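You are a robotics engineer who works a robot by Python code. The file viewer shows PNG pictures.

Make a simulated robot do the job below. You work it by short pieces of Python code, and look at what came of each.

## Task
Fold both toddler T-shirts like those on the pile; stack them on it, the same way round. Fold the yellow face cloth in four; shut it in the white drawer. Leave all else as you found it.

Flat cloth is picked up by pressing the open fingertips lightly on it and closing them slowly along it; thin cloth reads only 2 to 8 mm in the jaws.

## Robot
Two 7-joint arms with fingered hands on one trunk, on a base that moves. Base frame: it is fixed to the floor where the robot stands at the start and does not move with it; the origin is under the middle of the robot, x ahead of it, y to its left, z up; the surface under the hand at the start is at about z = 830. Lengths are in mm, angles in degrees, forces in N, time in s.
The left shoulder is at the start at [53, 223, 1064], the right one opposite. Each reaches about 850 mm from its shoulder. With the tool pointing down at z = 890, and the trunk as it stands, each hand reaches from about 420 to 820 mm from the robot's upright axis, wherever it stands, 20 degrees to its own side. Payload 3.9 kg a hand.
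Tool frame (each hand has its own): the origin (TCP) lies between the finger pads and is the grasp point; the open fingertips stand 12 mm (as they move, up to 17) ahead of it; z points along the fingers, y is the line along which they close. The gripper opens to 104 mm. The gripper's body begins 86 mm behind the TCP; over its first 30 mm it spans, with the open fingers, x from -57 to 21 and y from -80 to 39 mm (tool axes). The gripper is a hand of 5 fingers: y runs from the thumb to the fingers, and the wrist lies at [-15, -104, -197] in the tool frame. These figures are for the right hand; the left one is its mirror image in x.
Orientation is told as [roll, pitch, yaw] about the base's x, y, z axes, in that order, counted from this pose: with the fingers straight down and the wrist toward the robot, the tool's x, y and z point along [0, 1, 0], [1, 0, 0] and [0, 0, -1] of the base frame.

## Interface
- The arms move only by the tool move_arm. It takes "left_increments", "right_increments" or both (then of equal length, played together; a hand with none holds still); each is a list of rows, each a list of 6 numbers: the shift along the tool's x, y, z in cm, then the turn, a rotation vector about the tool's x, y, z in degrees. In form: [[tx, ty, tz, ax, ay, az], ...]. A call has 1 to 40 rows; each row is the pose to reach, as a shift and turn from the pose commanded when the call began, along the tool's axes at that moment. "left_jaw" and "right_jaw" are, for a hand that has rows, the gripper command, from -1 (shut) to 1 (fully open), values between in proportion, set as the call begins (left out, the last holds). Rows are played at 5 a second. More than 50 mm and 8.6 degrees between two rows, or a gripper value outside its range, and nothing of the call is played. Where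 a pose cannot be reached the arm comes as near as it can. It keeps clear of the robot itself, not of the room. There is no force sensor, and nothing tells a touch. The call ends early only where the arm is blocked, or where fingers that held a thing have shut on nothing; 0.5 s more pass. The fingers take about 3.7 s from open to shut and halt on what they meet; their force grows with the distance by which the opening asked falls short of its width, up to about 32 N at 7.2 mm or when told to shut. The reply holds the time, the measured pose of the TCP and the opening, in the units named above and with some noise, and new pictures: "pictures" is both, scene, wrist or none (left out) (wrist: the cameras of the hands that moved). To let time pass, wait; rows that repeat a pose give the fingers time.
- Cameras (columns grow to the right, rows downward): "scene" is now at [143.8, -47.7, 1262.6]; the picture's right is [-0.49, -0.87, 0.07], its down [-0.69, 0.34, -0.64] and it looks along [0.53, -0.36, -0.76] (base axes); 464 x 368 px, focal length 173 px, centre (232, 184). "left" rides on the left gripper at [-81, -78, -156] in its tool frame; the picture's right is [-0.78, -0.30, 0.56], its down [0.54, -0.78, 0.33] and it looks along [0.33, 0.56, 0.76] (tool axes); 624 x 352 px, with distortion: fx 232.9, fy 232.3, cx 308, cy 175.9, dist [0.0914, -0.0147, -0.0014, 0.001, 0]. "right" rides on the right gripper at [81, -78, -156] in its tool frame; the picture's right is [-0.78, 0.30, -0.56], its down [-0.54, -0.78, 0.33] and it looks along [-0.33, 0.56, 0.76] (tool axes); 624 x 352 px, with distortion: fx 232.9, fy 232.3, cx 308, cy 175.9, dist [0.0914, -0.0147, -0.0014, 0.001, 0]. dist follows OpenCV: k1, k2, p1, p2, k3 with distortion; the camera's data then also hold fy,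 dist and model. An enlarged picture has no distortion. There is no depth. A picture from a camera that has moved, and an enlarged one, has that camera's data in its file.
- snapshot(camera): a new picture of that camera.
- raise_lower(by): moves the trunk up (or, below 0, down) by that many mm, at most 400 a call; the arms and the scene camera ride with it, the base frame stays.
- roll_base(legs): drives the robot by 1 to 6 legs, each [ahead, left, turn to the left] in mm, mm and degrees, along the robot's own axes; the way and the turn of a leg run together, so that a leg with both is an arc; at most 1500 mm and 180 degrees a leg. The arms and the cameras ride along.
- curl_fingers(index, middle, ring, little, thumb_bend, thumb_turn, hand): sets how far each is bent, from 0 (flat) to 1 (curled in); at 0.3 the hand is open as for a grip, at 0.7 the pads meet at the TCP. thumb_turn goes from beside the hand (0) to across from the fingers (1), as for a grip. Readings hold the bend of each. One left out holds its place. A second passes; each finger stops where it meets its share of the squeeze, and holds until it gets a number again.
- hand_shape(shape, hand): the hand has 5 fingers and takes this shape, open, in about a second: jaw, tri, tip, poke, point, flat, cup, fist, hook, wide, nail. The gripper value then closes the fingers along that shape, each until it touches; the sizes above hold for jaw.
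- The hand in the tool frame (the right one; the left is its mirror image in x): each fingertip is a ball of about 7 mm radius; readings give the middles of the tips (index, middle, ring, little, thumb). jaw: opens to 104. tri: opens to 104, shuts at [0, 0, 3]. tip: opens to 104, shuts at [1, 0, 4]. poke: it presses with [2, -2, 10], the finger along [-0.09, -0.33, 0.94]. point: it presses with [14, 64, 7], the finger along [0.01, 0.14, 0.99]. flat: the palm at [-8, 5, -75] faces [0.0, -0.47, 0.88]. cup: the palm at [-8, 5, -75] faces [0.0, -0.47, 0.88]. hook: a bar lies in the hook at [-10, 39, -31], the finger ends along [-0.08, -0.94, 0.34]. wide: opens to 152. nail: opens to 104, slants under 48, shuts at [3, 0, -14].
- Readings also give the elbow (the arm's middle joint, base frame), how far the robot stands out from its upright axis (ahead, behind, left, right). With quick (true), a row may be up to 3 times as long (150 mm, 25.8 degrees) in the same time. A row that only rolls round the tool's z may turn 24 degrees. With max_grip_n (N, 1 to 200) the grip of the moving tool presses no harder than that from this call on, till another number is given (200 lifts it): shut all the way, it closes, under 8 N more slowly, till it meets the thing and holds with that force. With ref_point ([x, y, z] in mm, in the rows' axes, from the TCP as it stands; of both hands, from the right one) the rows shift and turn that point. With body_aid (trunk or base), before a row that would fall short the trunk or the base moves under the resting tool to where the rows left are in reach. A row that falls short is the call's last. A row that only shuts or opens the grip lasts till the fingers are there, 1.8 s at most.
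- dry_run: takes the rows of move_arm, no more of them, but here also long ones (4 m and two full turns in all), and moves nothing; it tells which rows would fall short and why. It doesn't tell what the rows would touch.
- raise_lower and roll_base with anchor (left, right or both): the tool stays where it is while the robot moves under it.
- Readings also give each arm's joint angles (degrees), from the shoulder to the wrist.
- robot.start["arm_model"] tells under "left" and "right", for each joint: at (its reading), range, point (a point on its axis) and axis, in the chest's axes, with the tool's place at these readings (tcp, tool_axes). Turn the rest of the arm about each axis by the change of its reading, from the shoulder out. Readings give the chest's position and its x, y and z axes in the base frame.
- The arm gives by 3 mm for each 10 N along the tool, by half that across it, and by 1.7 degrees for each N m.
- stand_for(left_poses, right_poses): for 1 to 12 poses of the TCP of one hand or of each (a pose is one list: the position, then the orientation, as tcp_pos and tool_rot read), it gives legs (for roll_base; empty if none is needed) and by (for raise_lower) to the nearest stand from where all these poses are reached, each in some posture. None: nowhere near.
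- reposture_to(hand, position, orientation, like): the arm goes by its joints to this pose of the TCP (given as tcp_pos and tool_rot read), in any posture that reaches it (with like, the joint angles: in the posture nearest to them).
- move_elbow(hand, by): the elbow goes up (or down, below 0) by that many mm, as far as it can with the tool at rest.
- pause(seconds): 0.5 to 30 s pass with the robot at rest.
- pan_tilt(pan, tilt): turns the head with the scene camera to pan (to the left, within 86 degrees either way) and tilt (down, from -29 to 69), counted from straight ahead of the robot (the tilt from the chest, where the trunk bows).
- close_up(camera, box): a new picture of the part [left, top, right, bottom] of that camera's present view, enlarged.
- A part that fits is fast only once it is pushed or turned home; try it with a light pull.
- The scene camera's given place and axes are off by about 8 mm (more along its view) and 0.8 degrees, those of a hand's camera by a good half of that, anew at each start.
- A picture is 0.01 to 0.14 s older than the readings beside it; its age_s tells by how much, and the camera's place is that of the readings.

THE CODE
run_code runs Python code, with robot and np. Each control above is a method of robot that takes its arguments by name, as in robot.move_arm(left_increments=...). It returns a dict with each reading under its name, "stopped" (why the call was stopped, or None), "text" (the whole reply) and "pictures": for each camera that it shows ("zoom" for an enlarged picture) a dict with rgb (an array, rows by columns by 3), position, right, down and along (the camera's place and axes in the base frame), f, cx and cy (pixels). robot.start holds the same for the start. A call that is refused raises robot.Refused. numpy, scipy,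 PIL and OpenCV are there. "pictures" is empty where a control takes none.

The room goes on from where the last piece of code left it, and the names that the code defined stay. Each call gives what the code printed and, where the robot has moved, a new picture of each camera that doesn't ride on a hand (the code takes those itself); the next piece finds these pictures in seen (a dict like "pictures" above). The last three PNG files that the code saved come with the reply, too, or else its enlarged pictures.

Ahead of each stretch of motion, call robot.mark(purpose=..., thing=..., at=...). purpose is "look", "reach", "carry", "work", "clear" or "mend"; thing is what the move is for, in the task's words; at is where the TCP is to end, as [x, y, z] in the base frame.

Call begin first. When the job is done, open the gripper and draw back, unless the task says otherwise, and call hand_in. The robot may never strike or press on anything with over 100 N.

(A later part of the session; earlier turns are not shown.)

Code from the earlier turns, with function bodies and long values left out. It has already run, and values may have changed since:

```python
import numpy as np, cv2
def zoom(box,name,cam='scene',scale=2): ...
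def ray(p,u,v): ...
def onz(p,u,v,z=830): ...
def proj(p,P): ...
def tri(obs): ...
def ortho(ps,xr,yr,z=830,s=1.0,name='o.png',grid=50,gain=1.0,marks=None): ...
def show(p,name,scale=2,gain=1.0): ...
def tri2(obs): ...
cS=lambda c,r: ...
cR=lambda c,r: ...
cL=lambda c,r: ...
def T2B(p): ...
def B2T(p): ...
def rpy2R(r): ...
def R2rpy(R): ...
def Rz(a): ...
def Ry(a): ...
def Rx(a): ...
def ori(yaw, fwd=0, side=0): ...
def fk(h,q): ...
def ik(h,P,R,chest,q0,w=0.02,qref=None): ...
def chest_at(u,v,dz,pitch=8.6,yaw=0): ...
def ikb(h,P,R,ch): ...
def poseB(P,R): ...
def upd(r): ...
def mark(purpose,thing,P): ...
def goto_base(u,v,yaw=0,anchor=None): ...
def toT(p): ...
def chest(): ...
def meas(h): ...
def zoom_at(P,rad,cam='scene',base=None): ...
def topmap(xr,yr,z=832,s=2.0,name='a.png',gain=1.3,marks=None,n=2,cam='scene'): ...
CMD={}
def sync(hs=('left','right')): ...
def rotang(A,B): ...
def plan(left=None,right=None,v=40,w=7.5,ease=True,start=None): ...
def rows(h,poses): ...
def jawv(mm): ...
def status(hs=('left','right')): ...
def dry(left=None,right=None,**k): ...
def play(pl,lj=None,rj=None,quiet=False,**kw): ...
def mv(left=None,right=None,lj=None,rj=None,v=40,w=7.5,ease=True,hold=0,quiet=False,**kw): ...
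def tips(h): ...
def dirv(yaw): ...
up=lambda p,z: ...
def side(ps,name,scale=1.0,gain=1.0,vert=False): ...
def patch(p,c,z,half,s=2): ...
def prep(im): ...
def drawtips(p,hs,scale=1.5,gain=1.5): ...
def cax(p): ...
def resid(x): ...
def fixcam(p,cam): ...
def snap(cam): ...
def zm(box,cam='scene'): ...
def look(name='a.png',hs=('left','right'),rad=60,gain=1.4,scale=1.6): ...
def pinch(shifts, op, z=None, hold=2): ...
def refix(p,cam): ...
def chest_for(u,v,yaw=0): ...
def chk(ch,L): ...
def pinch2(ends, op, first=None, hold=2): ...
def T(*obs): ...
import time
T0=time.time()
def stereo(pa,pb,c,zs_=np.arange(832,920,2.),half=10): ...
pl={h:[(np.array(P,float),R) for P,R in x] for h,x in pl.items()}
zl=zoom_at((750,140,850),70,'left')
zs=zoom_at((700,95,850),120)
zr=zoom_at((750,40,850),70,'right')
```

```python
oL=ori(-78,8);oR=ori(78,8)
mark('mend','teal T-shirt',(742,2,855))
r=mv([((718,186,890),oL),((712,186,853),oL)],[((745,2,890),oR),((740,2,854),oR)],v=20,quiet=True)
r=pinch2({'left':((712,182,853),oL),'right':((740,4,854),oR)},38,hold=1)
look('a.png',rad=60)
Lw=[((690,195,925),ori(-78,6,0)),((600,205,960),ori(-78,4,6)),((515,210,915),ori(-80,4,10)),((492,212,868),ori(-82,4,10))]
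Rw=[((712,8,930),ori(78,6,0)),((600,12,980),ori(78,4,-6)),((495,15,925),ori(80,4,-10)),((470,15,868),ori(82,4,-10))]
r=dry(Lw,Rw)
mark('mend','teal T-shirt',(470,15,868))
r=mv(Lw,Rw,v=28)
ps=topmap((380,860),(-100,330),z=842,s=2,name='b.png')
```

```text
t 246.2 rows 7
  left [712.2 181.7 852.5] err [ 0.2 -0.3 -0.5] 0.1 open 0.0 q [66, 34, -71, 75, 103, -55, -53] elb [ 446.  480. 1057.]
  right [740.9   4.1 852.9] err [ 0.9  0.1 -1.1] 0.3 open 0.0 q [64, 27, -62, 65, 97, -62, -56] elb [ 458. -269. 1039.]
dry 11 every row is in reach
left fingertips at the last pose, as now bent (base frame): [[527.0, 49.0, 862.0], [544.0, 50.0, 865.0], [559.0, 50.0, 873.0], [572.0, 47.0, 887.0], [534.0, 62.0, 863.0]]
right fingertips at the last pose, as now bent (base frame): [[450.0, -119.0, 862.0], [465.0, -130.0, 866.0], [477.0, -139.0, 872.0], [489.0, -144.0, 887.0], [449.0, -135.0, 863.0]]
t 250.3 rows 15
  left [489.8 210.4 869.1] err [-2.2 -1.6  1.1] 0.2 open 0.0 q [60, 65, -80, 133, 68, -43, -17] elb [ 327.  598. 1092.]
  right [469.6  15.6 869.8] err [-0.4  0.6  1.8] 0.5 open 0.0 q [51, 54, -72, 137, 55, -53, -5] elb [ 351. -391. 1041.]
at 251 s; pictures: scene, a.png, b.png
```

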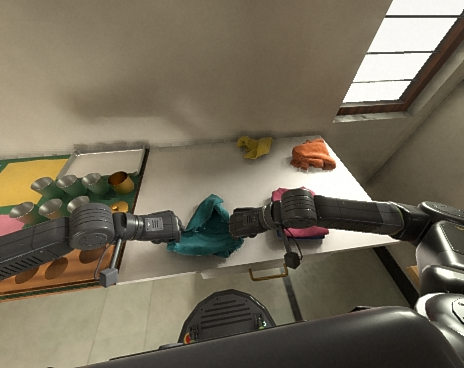

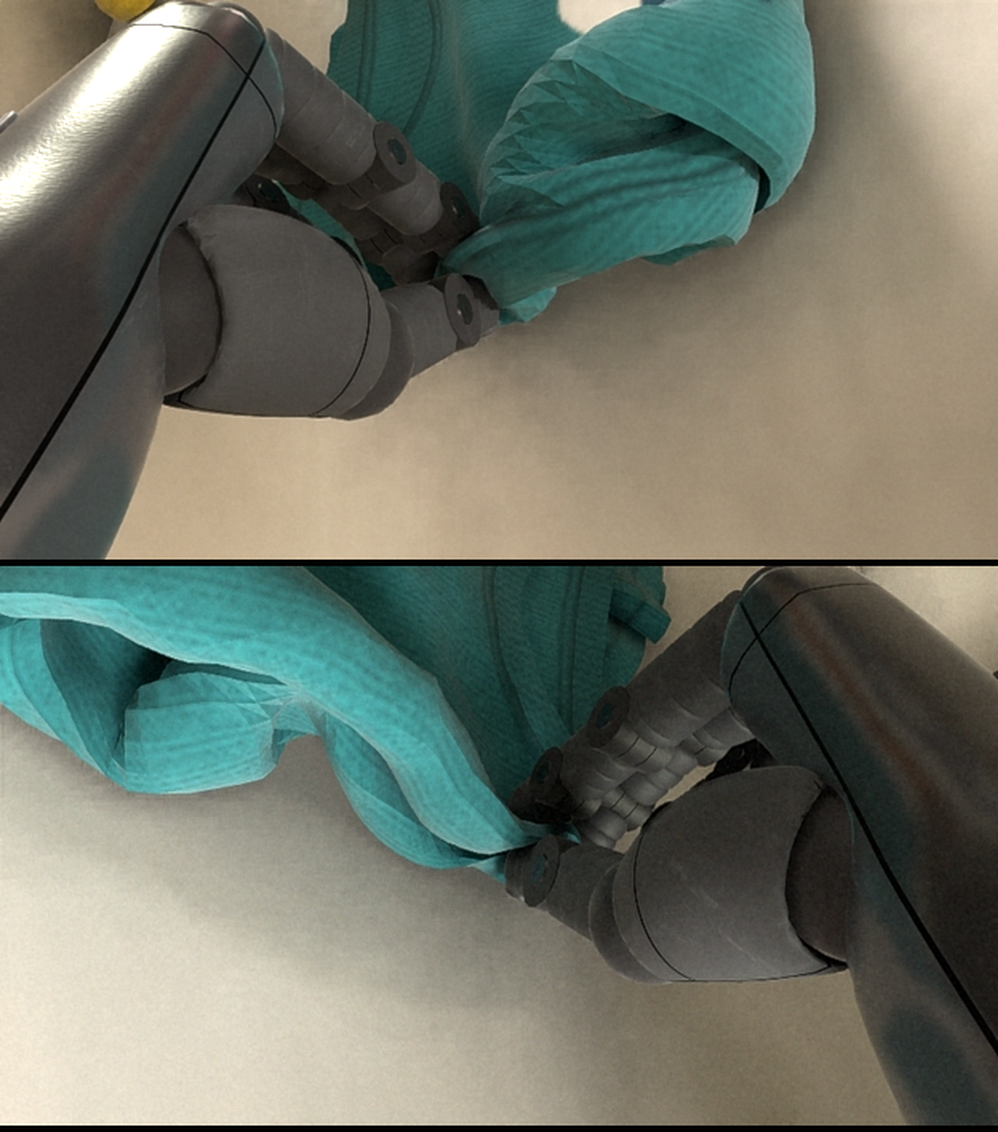

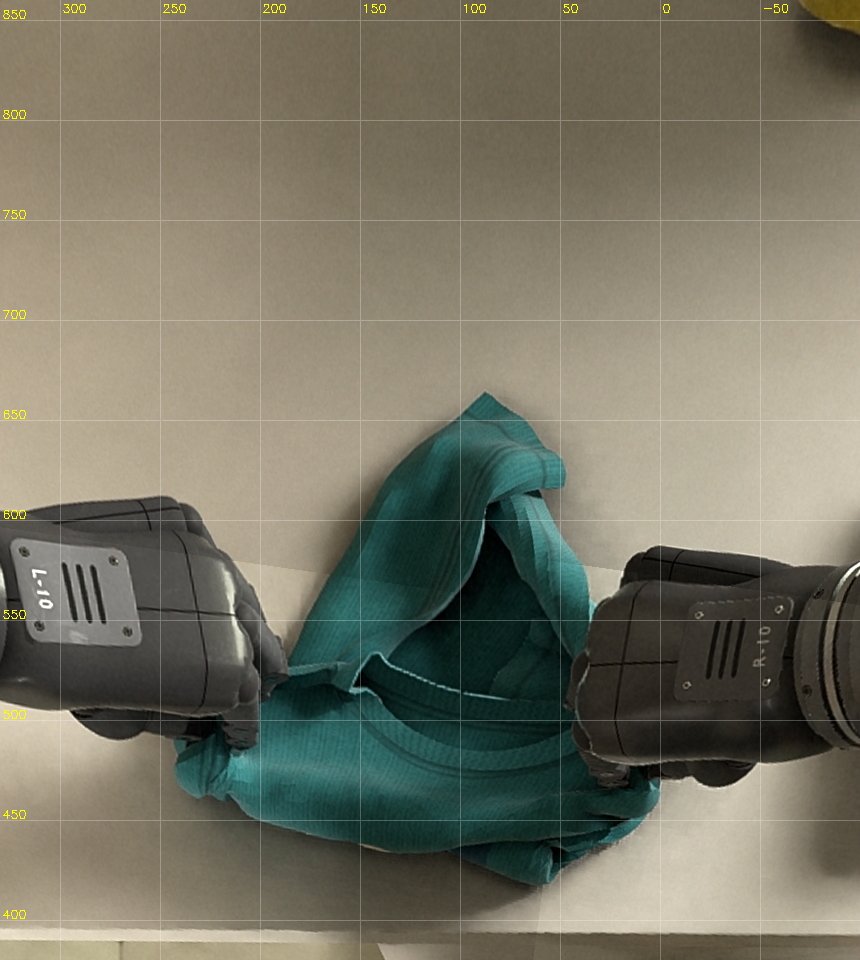

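```python
mark('mend','teal T-shirt',(640,130,1300))
r=mv(None,[((470,5,875),ori(82,4,-8)),((490,-25,925),ori(76,10,-6))],rj=44,v=10,quiet=True)
Lw=[((540,180,1050),ori(-68,14,22)),((640,130,1300),ori(-56,26,36))];Rw=[((520,-60,965),ori(68,28,-6)),((560,-90,1000),ori(60,48,-6))]
r=dry(Lw,Rw)
r=mv(Lw,Rw,v=36,rj=70)
zs=zoom_at((640,130,1060),230);show(zs,'a.png',2.4,1.5)
side([snap('left'),snap('right')],'b.png',1.8,1.3,vert=True)
```

```text
dry 13 every row is in reach
left fingertips at the last pose, as now bent (base frame): [[649.0, -78.0, 1295.0], [661.0, -67.0, 1303.0], [668.0, -56.0, 1314.0], [672.0, -48.0, 1332.0], [649.0, -63.0, 1292.0]]
right fingertips at the last pose, as now bent (base frame): [[520.0, -235.0, 1018.0], [530.0, -249.0, 1020.0], [538.0, -262.0, 1023.0], [541.0, -279.0, 1034.0], [494.0, -267.0, 975.0]]
t 257.3 rows 14
  left [ 640.   128.3 1299.5] err [ 0.  -1.7 -0.5] 0.3 open 0.0 q [107, 33, -59, 116, 58, -80, 23] elb [ 463.  475. 1258.]
  right [559.5 -90.2 998.8] err [-0.5 -0.2 -1.2] 0.3 open 69.9 q [0, 78, -17, 128, 165, -14, -102] elb [ 206. -455. 1098.]
at 258 s; pictures: scene, a.png, b.png
```

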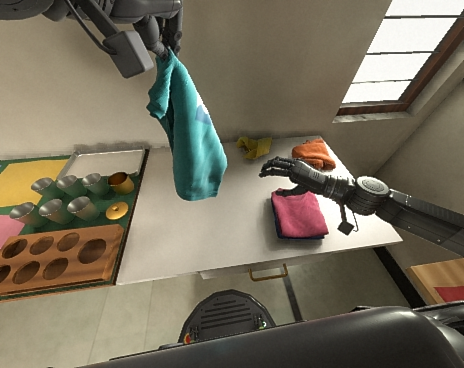

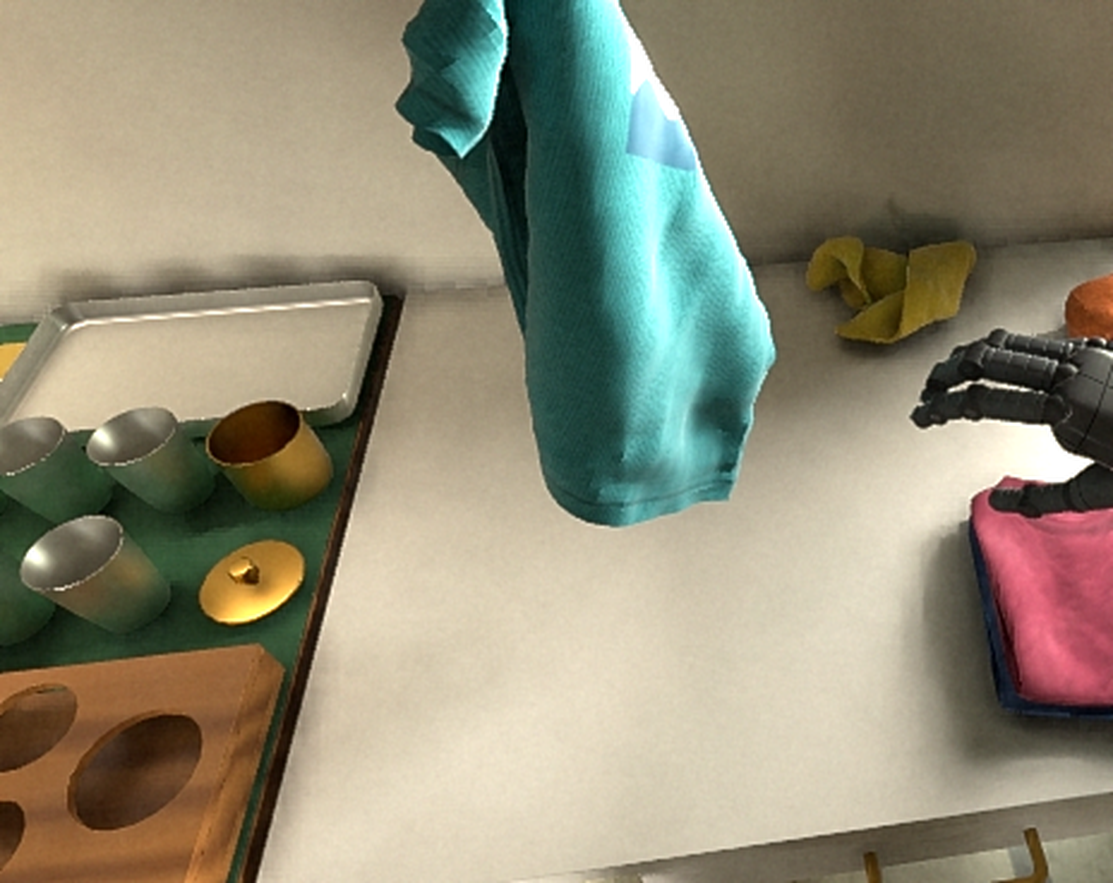

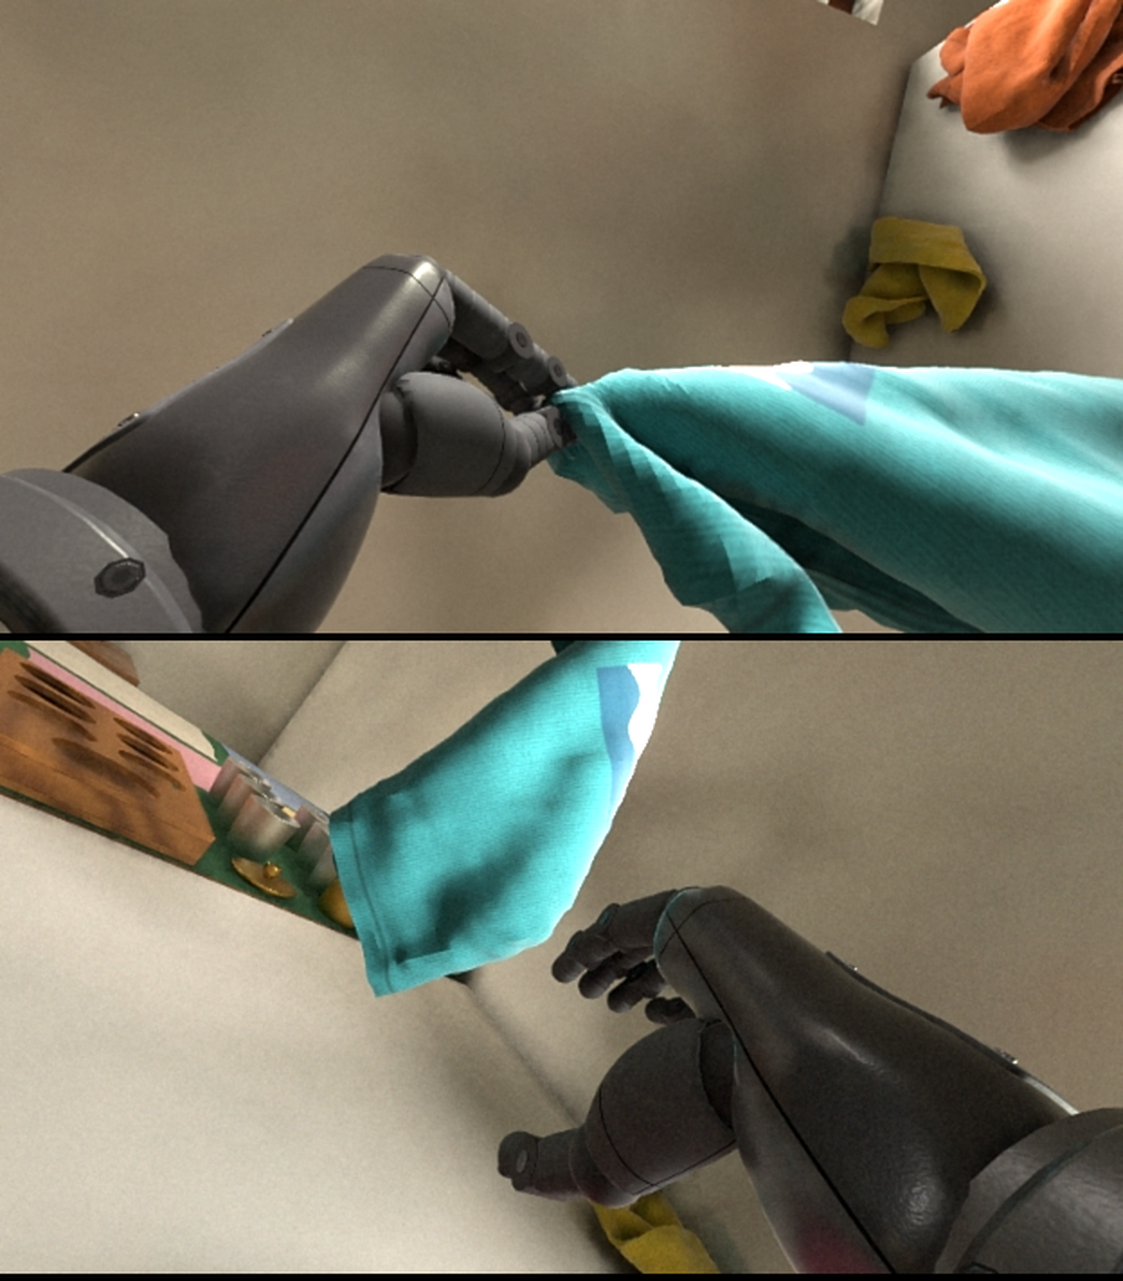

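```python
Lw=[((600,110,1290),ori(-112,20,20))];Rw=[((690,-90,1010),ori(80,45,-10))]
r=dry(Lw,Rw)
if 'every row' in r['text']:
    mark('mend','teal T-shirt',(690,-90,1010))
    r=mv(Lw,Rw,v=30,w=6,hold=2)
    zs=zoom_at((620,100,1060),230);show(zs,'a.png',2.4,1.4)
    Rs=snap('right');side([snap('left'),Rs],'b.png',1.8,1.2,vert=True)
```

```text
dry 10 every row is in reach
left fingertips at the last pose, as now bent (base frame): [[595.0, -79.0, 1285.0], [614.0, -84.0, 1290.0], [627.0, -90.0, 1298.0], [638.0, -94.0, 1315.0], [609.0, -71.0, 1284.0]]
right fingertips at the last pose, as now bent (base frame): [[641.0, -262.0, 1035.0], [655.0, -271.0, 1038.0], [667.0, -282.0, 1043.0], [673.0, -298.0, 1052.0], [618.0, -319.0, 977.0]]
t 264.7 rows 14
  left [ 600.4  108.8 1288.8] err [ 0.4 -1.2 -1.2] 0.3 open 0.0 q [96, 26, -43, 85, 118, -84, -44] elb [ 490.  443. 1206.]
  right [ 690.5  -90.5 1009.4] err [ 0.5 -0.5 -0.6] 0.2 open 69.9 q [47, 53, -40, 88, 138, -53, -80] elb [ 346. -390. 1037.]
at 265 s; pictures: scene, a.png, b.png
```

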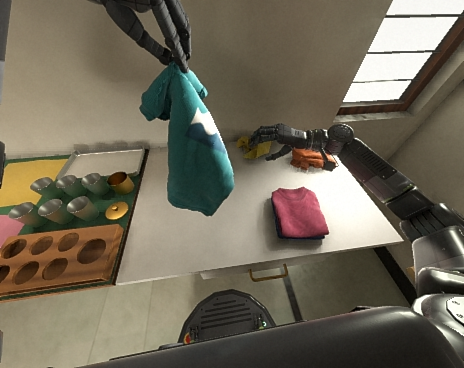

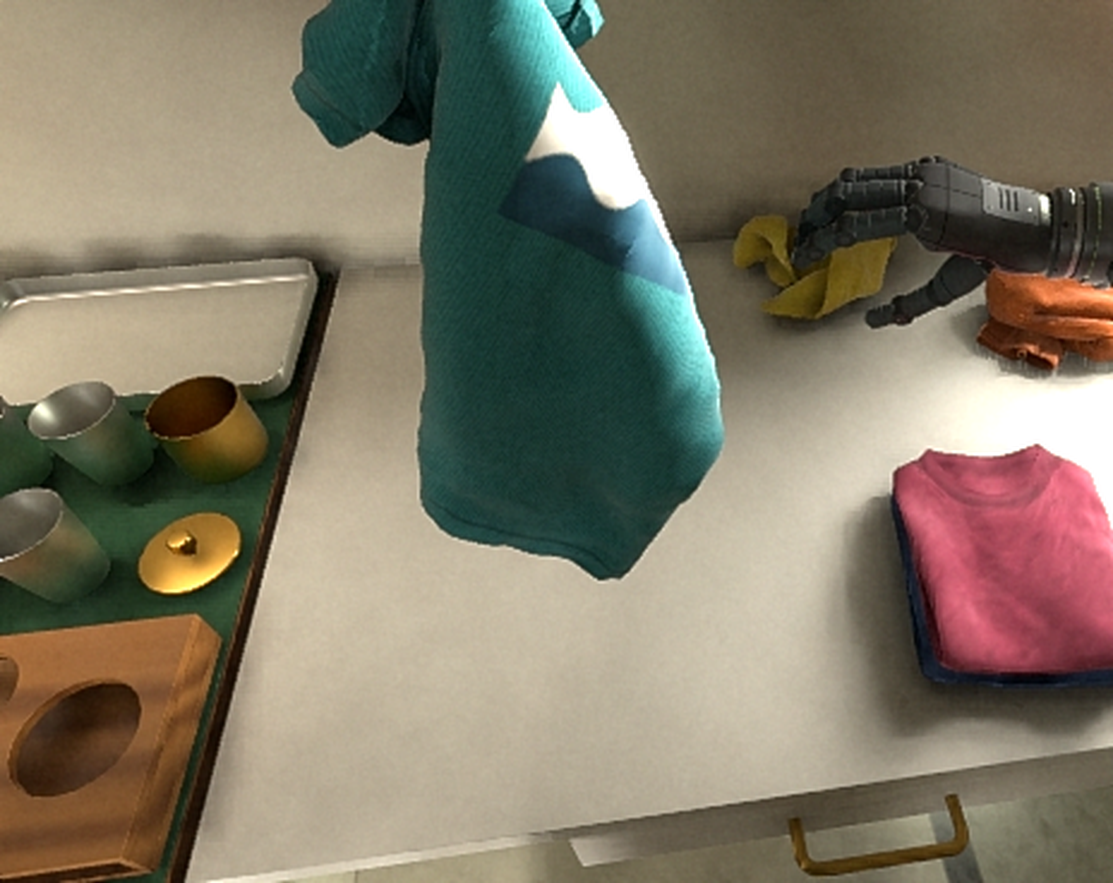

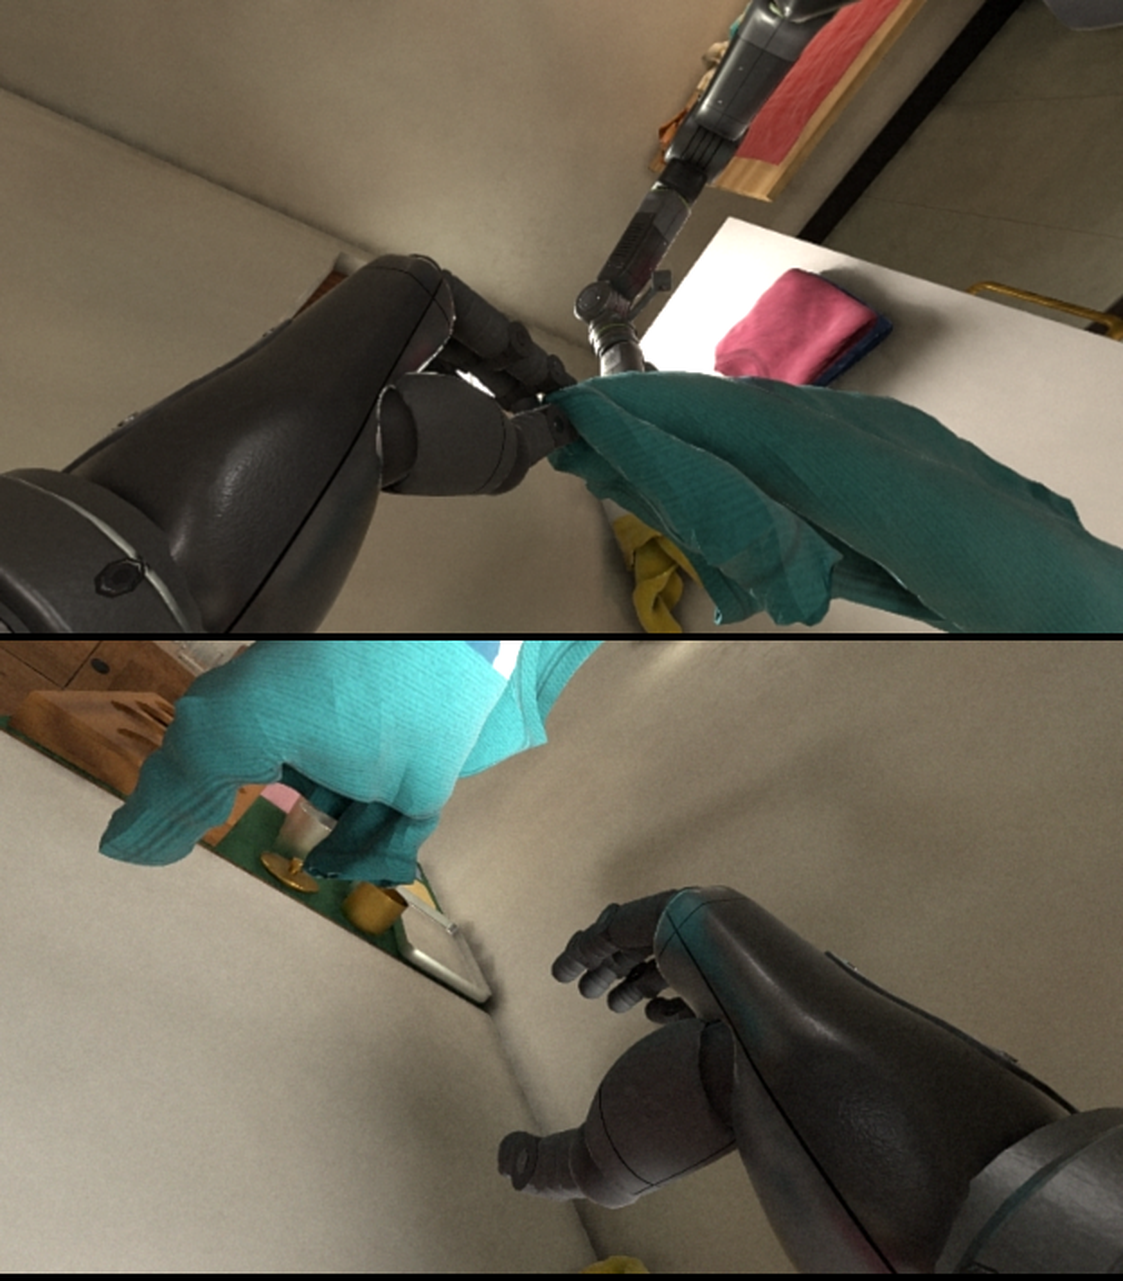

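```python
ZR1=zm([130,20,330,160],'right')
o,d=ray(Rs,365/1.8,(875-641)/1.8);print([(o+d*(v-o[1])/d[1]).round() for v in(80,120,160)])
Rw=[((680,-50,1000),ori(30,35,40)),((665,-10,985),ori(-5,5,72))]
r=dry(None,Rw)
if 'every row' in r['text']:
    mark('mend','teal T-shirt',(665,-10,985))
    r=mv(None,Rw,rj=90)
    Rs2=snap('right');ZR2=zoom_at((650,110,970),80,'right')
    side([ZR1,ZR2],'a.png',1.8,1.4,vert=True);show(Rs2,'b.png',1.8,1.3)
```

```text
[array([626.,  80., 983.]), array([635., 120., 973.]), array([644., 160., 963.])]
dry 14 every row is in reach
right fingertips at the last pose, as now bent (base frame): [[671.0, -220.0, 993.0], [671.0, -226.0, 977.0], [669.0, -234.0, 963.0], [662.0, -249.0, 952.0], [593.0, -191.0, 980.0]]
t 268.0 rows 14
  right [665.1 -10.5 984.4] err [ 0.1 -0.5 -0.6] 0.2 open 89.7 q [66, 61, -86, 112, 145, 8, 2] elb [ 347. -414. 1097.]
at 268 s; pictures: scene, a.png, b.png
```

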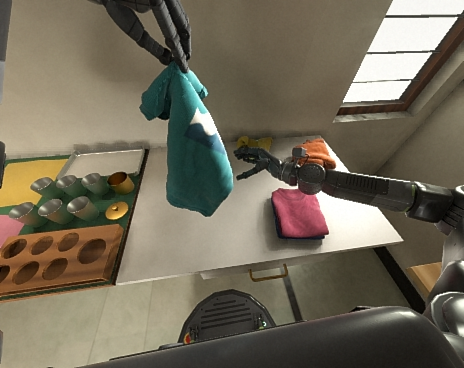

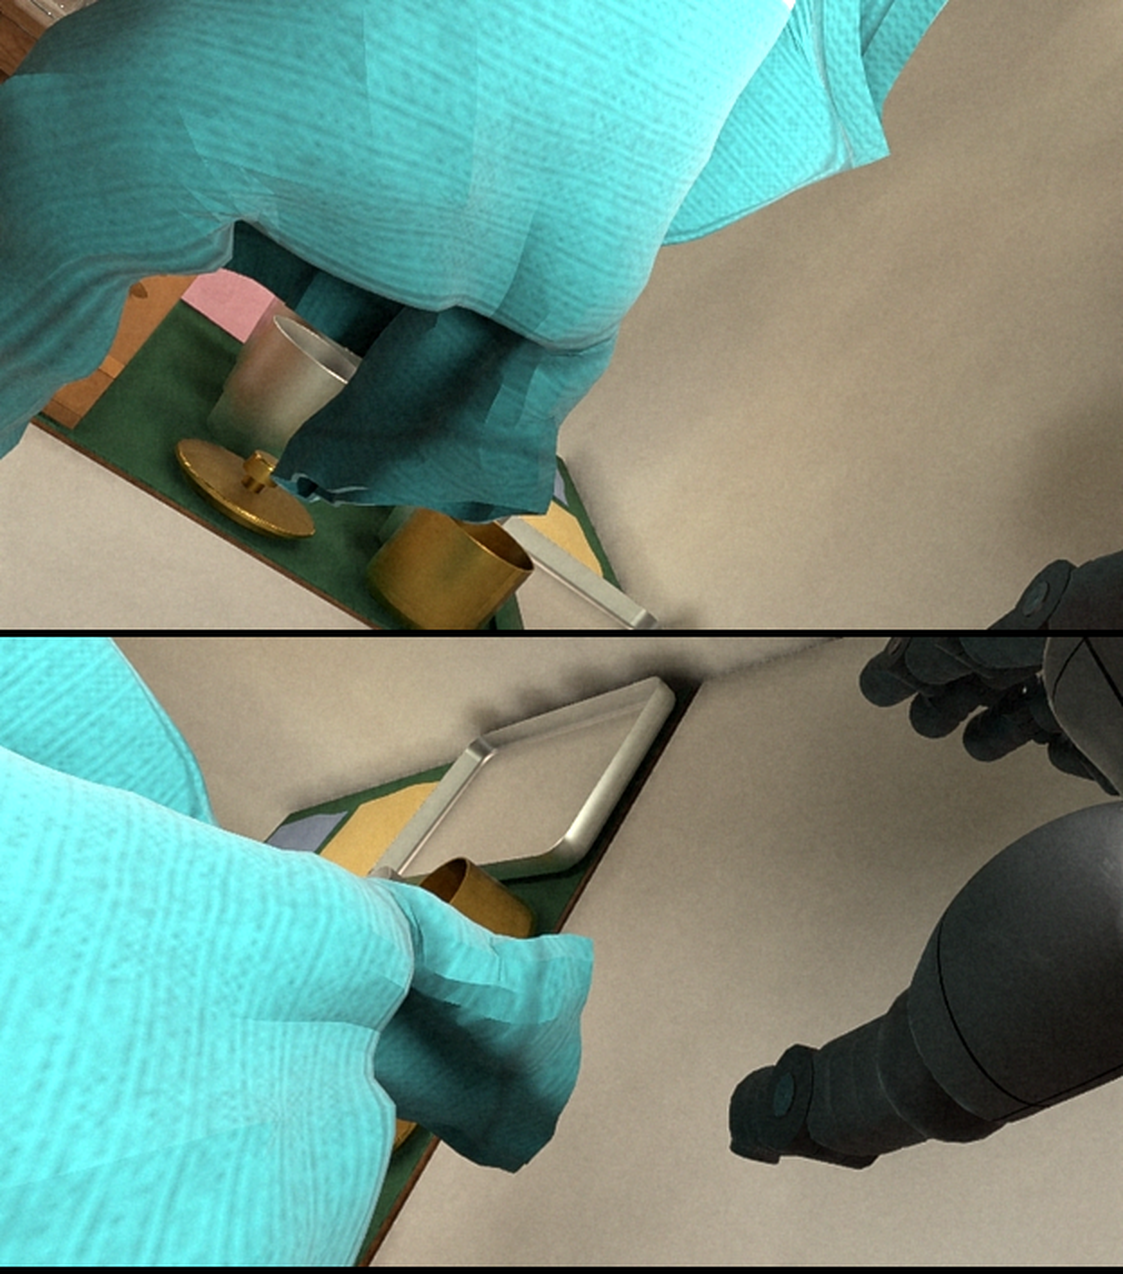

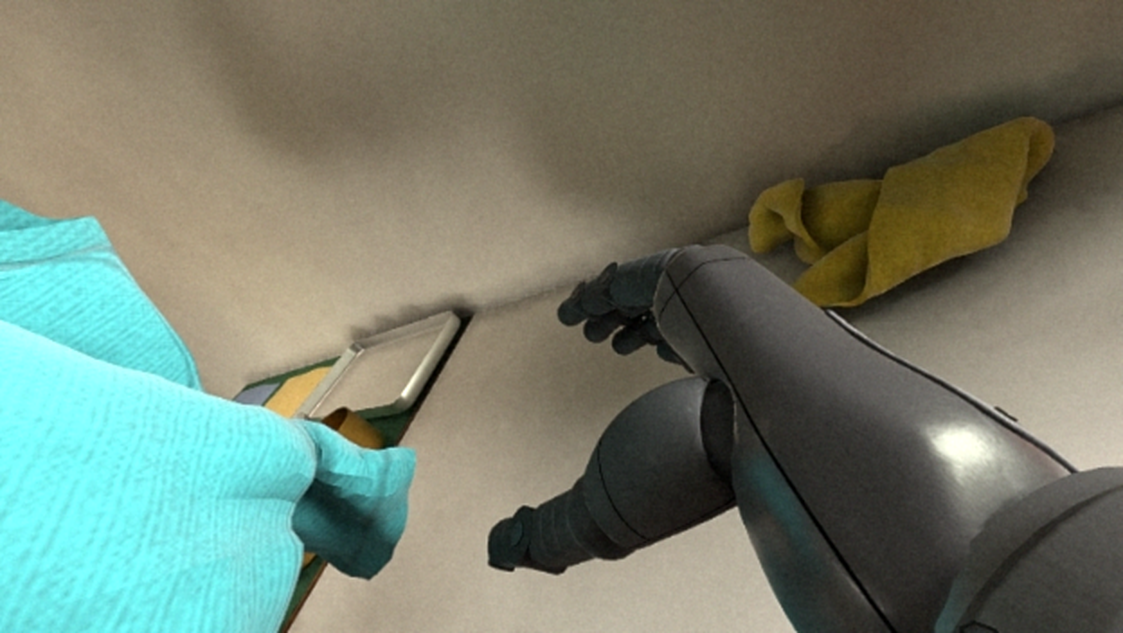

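```python
print(T((ZR1,545,512,1.8),(ZR2,592,297,1.8)))
print(T((ZR1,275,478,1.8),(ZR2,515,529,1.8)))
status()
ps=snap('scene'); pr=snap('right'); pl_=snap('left')
show(ps,'s.png',2.0); side([pr,pl_],'h.png',1.6,1.0,True)
```

```text
[ 639.9   45.7 1003.7] [0.8, 0.8]
[ 639.9103014    45.7424958  1003.69303959]
[599.9 102.8 956.1] [0.7, 0.7]
[599.86901578 102.81759295 956.1249523 ]
  left [ 600.8  108.8 1288.8] err [ 0.8 -1.2 -1.2] 0.2 open 0.0 q [96, 26, -43, 84, 118, -84, -44] elb [ 490.  442. 1206.]
  right [665.1 -10.5 984.4] err [ 0.1 -0.5 -0.6] 0.2 open 89.7 q [66, 61, -86, 112, 145, 8, 2] elb [ 347. -414. 1097.]
at 268 s; pictures: s.png, h.png
```

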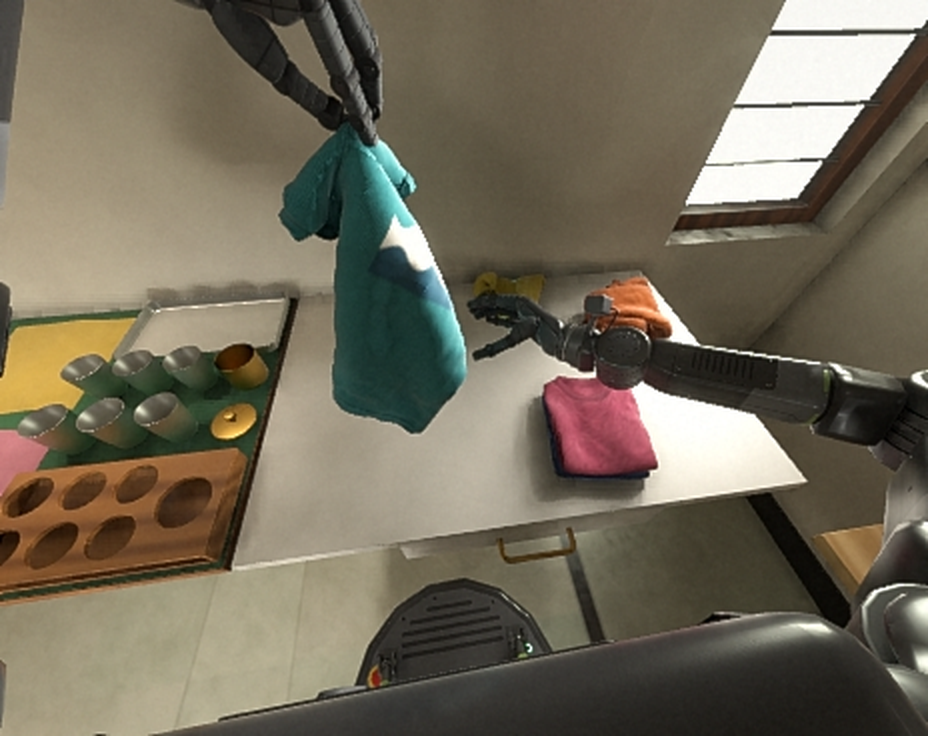

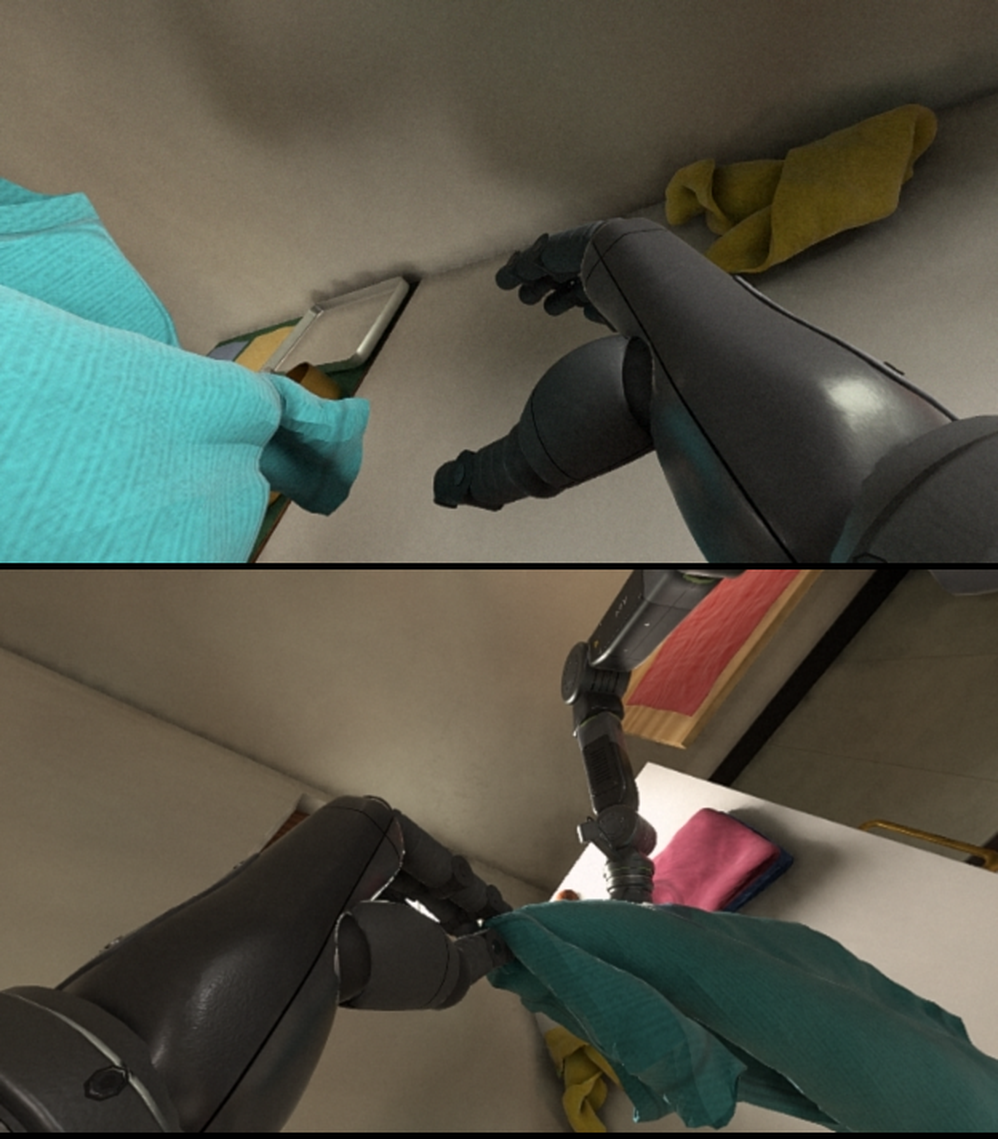

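```python
A=np.array([639.9,45.7,1003.7]);B=np.array([599.9,102.8,956.1])
z1=zm([100,170,340,350],'right')
z2=zm([130,40,290,240],'scene')
def drawpts(p,pts,gain=1.0):
    im=np.clip(p['rgb']*float(gain),0,255).astype(np.uint8).copy()
    for i,(x,y) in enumerate(proj(p,np.array(pts))):
        cv2.circle(im,(int(x),int(y)),4,(255,0,0),1);cv2.putText(im,str(i),(int(x)+5,int(y)),0,0.4,(255,255,0),1)
    return im
import cv2
side([drawpts(ZR1,[A,B],1.3),drawpts(ZR2,[A,B],1.3)],'a.png',1.6,1.0,True)
side([drawpts(z1,[A,B],1.3),drawpts(z2,[A,B],1.5)],'b.png',1.6,1.0,True)
print(ZR1['position'],ZR2['position'],z1['position'],z2['position'])
print(tips('right'))
```

```text
[ 557.27707174 -216.77824831 1055.46443195] [ 572.20534645 -123.48706569 1104.58411833] [ 572.20534645 -123.48706569 1104.58411833] [ 258.17421069   73.92802222 1381.39170429]
[[716.65635987  -8.77674595 993.79888157]
 [717.92074939 -14.86124174 977.00214885]
 [719.85512456 -23.09896113 962.95764202]
 [717.68049014 -42.89171084 952.88897656]
 [612.77714503  -2.55923197 979.27437657]]
at 268 s; pictures: a.png, b.png
```

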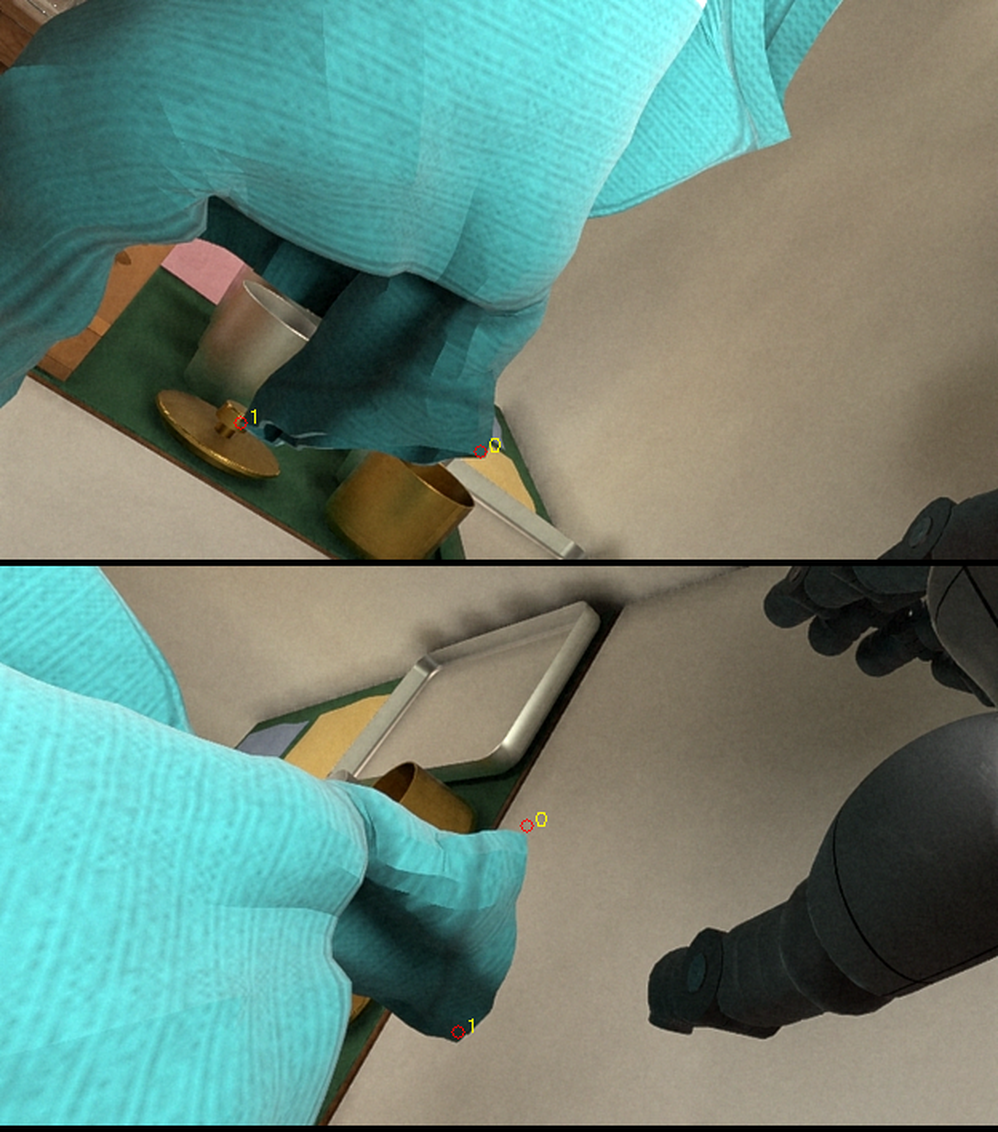

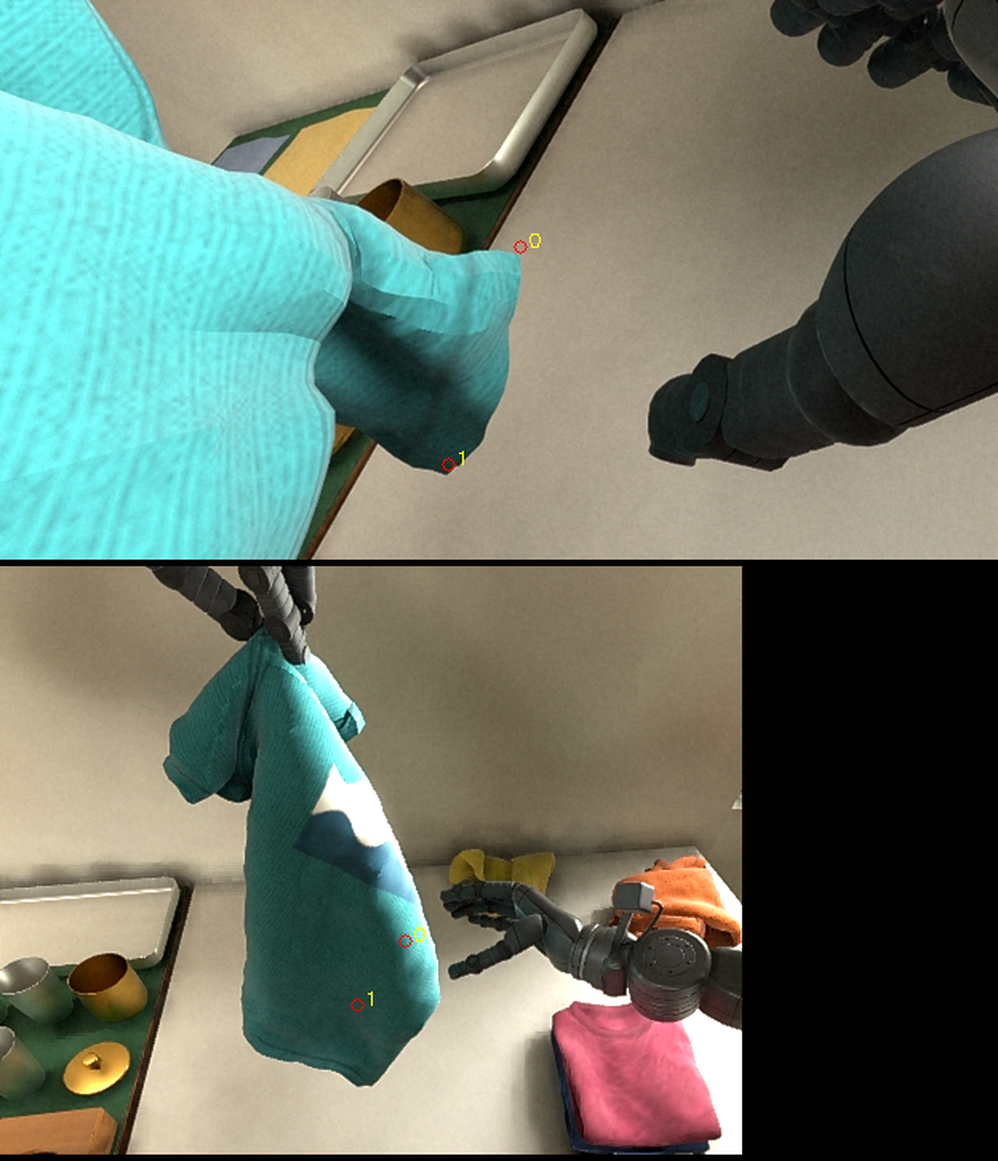

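```python
print(T((ZR1,545,312,1.6),(ZR2,345,790-570,1.6)))
Rg=ori(-3,3,82)
W=[((632,30,974),ori(-4,4,78)),((619,98,980),Rg)]
r=dry(None,W);print(r['text'][:300])
if 'every row' in r['text']:
    mark('reach','teal T-shirt right cuff',W[-1][0])
    mv(right=W,v=30)
    print(tips('right'))
    z1=zoom_at(meas('right')[0],70,'right');z2=zm([130,40,290,240],'scene')
    side([z1,z2],'a.png',1.6,1.4,True)
```

```text
[ 631.6   67.  1042.5] [1.8, 1.8]
[ 631.59266129   67.00515208 1042.48808959]
dry 5 every row is in reach
right fingertips at the last pose, as now bent (base frame): [[670.0, -106.0, 988.0], [670.0, -109.0, 971.0], [669.0, -115.0, 956.0], [663.0, -132.0, 942.0], [571.0, -71.0, 976.0]]
every row is in reach
right fingertips at the last pose, as now bent (base frame): [[670.0, -106.0, 988.0], [670.0, -109.0, 971.0], [669.0, -115.0, 956.0], [663.0, -132.0, 942.0], [571.0, -71.0, 976.0]]
t 269.7 rows 6
  right [619.2  98.9 979.1] err [ 0.2  0.9 -0.9] 0.2 open 89.7 q [56, 48, -84, 117, 142, 20, 2] elb [ 381. -365. 1038.]
[[670.87052239 101.37316609 987.60415056]
 [671.92356276  98.29243632 969.99306854]
 [673.81467765  92.65658604 954.71200587]
 [672.20704573  74.77901575 941.45802534]
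 [566.45502795 105.08924235 976.46389482]]
at 270 s; pictures: scene, a.png
```

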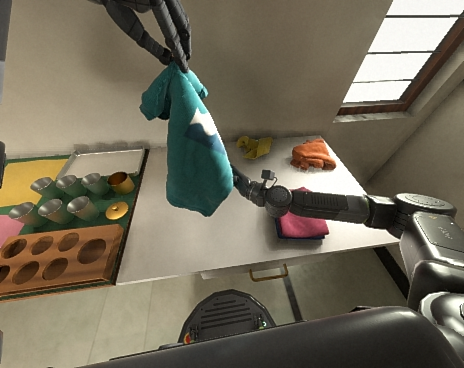

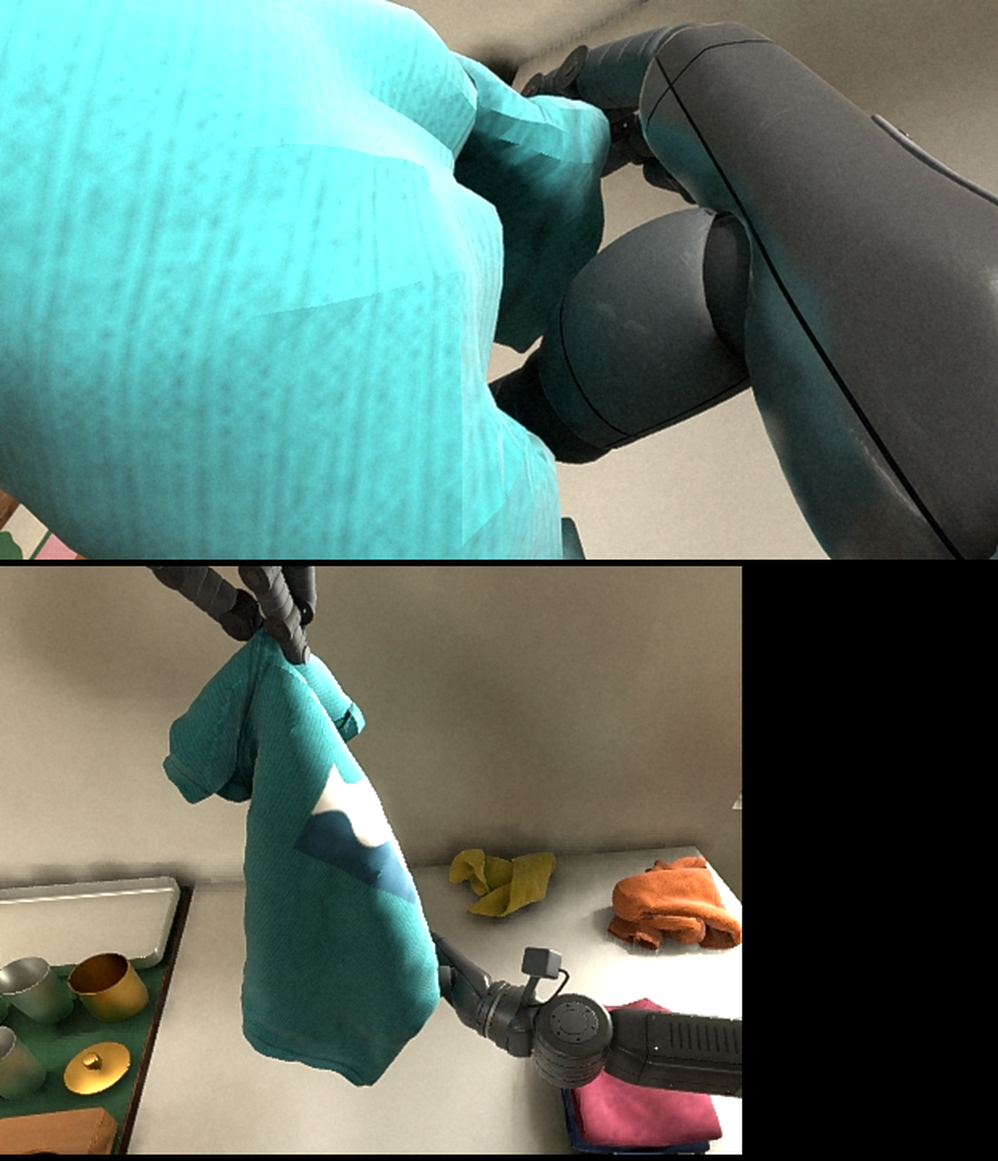

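```python
mark('reach','teal T-shirt right cuff',(612,101,982))
pl={'right':[(np.array([619,98,980.])+np.array([-7,3,2.])*min(1,(i+1)/10),Rg) for i in range(17)]}
play(pl,rj=0)
z1=zoom_at(meas('right')[0],60,'right')
# stretch
Lh=((760,255,1285),ori(-56,26,36));Rh=((760,-95,1245),ori(42,40,-22))
Lw=[((640,150,1290),ori(-95,22,25)),((700,215,1288),ori(-75,24,30)),Lh]
Rw=[((650,10,1030),ori(5,12,60)),((705,-65,1140),ori(22,28,20)),Rh]
pl=plan(Lw,Rw,v=35)
print([round(np.linalg.norm(a[0]-b[0])) for a,b in zip(pl['left'],pl['right'])])
r=dry(Lw,Rw);print(r['text'][:500])
side([z1],'a.png',1.4,1.4,True)
```

```text
t 276.9 rows 17
  right [612.5 101.7 981.2] err [ 0.5  0.7 -0.8] 0.3 open 0.0 q [57, 48, -85, 118, 143, 22, 1] elb [ 383. -366. 1040.]
[303, 297, 296, 295, 296, 299, 303, 308, 314, 320, 327, 335, 342, 349, 352]
dry 15 every row is in reach
left fingertips at the last pose, as now bent (base frame): [[801.0, 3.0, 1280.0], [812.0, 18.0, 1288.0], [820.0, 27.0, 1299.0], [824.0, 35.0, 1317.0], [800.0, 18.0, 1278.0]]
right fingertips at the last pose, as now bent (base frame): [[701.0, -312.0, 1242.0], [704.0, -329.0, 1246.0], [701.0, -345.0, 1252.0], [696.0, -358.0, 1266.0], [692.0, -323.0, 1235.0]]
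every row is in reach
left fingertips at the last pose, as now bent (base frame): [[801.0, 3.0, 1280.0], [812.0, 18.0, 1288.0], [820.0, 27.0, 1299.0], [824.0, 35.0, 1317.0], [800.0, 18.0, 1278.0]]
right fingertips at the last pose, as now bent (base frame): [[701.0, -312.0, 1242.0], [704.0, -329.0, 1246.0], [701.0, -345.0, 1252.0], [696.0, -358.0, 1266.0], [692.0, -323.0, 1235.0]]
at 277 s; pictures: scene, a.png
```

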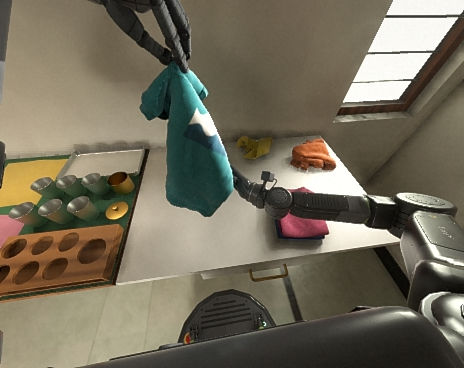

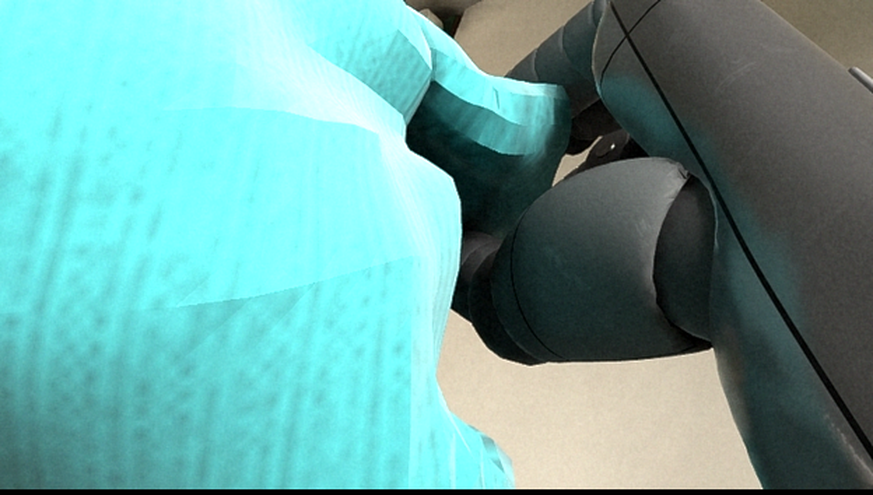

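```python
Lh=((760,235,1285),ori(-56,26,36));Rh=((760,-82,1250),ori(42,40,-22))
Lw=[((640,145,1290),ori(-95,22,25)),((700,200,1288),ori(-75,24,30)),Lh]
Rw=[((650,10,1030),ori(5,12,60)),((705,-60,1140),ori(22,28,20)),Rh]
mark('work','teal T-shirt',Rh[0])
mv(Lw,Rw,v=35,hold=2)
z2=zm([110,20,330,240],'scene');show(z2,'a.png',2.0,1.4)
look('b.png',rad=90)
```

```text
t 281.3 rows 17
  left [ 760.6  235.  1284.1] err [ 0.6  0.  -0.9] 0.0 open 0.0 q [97, 42, -55, 98, 64, -64, -4] elb [ 444.  516. 1207.]
  right [ 760.7  -81.6 1249. ] err [ 0.7  0.4 -1. ] 0.2 open 0.0 q [138, 51, -121, 106, 51, -24, 52] elb [ 350. -381. 1322.]
at 282 s; pictures: scene, a.png, b.png
```

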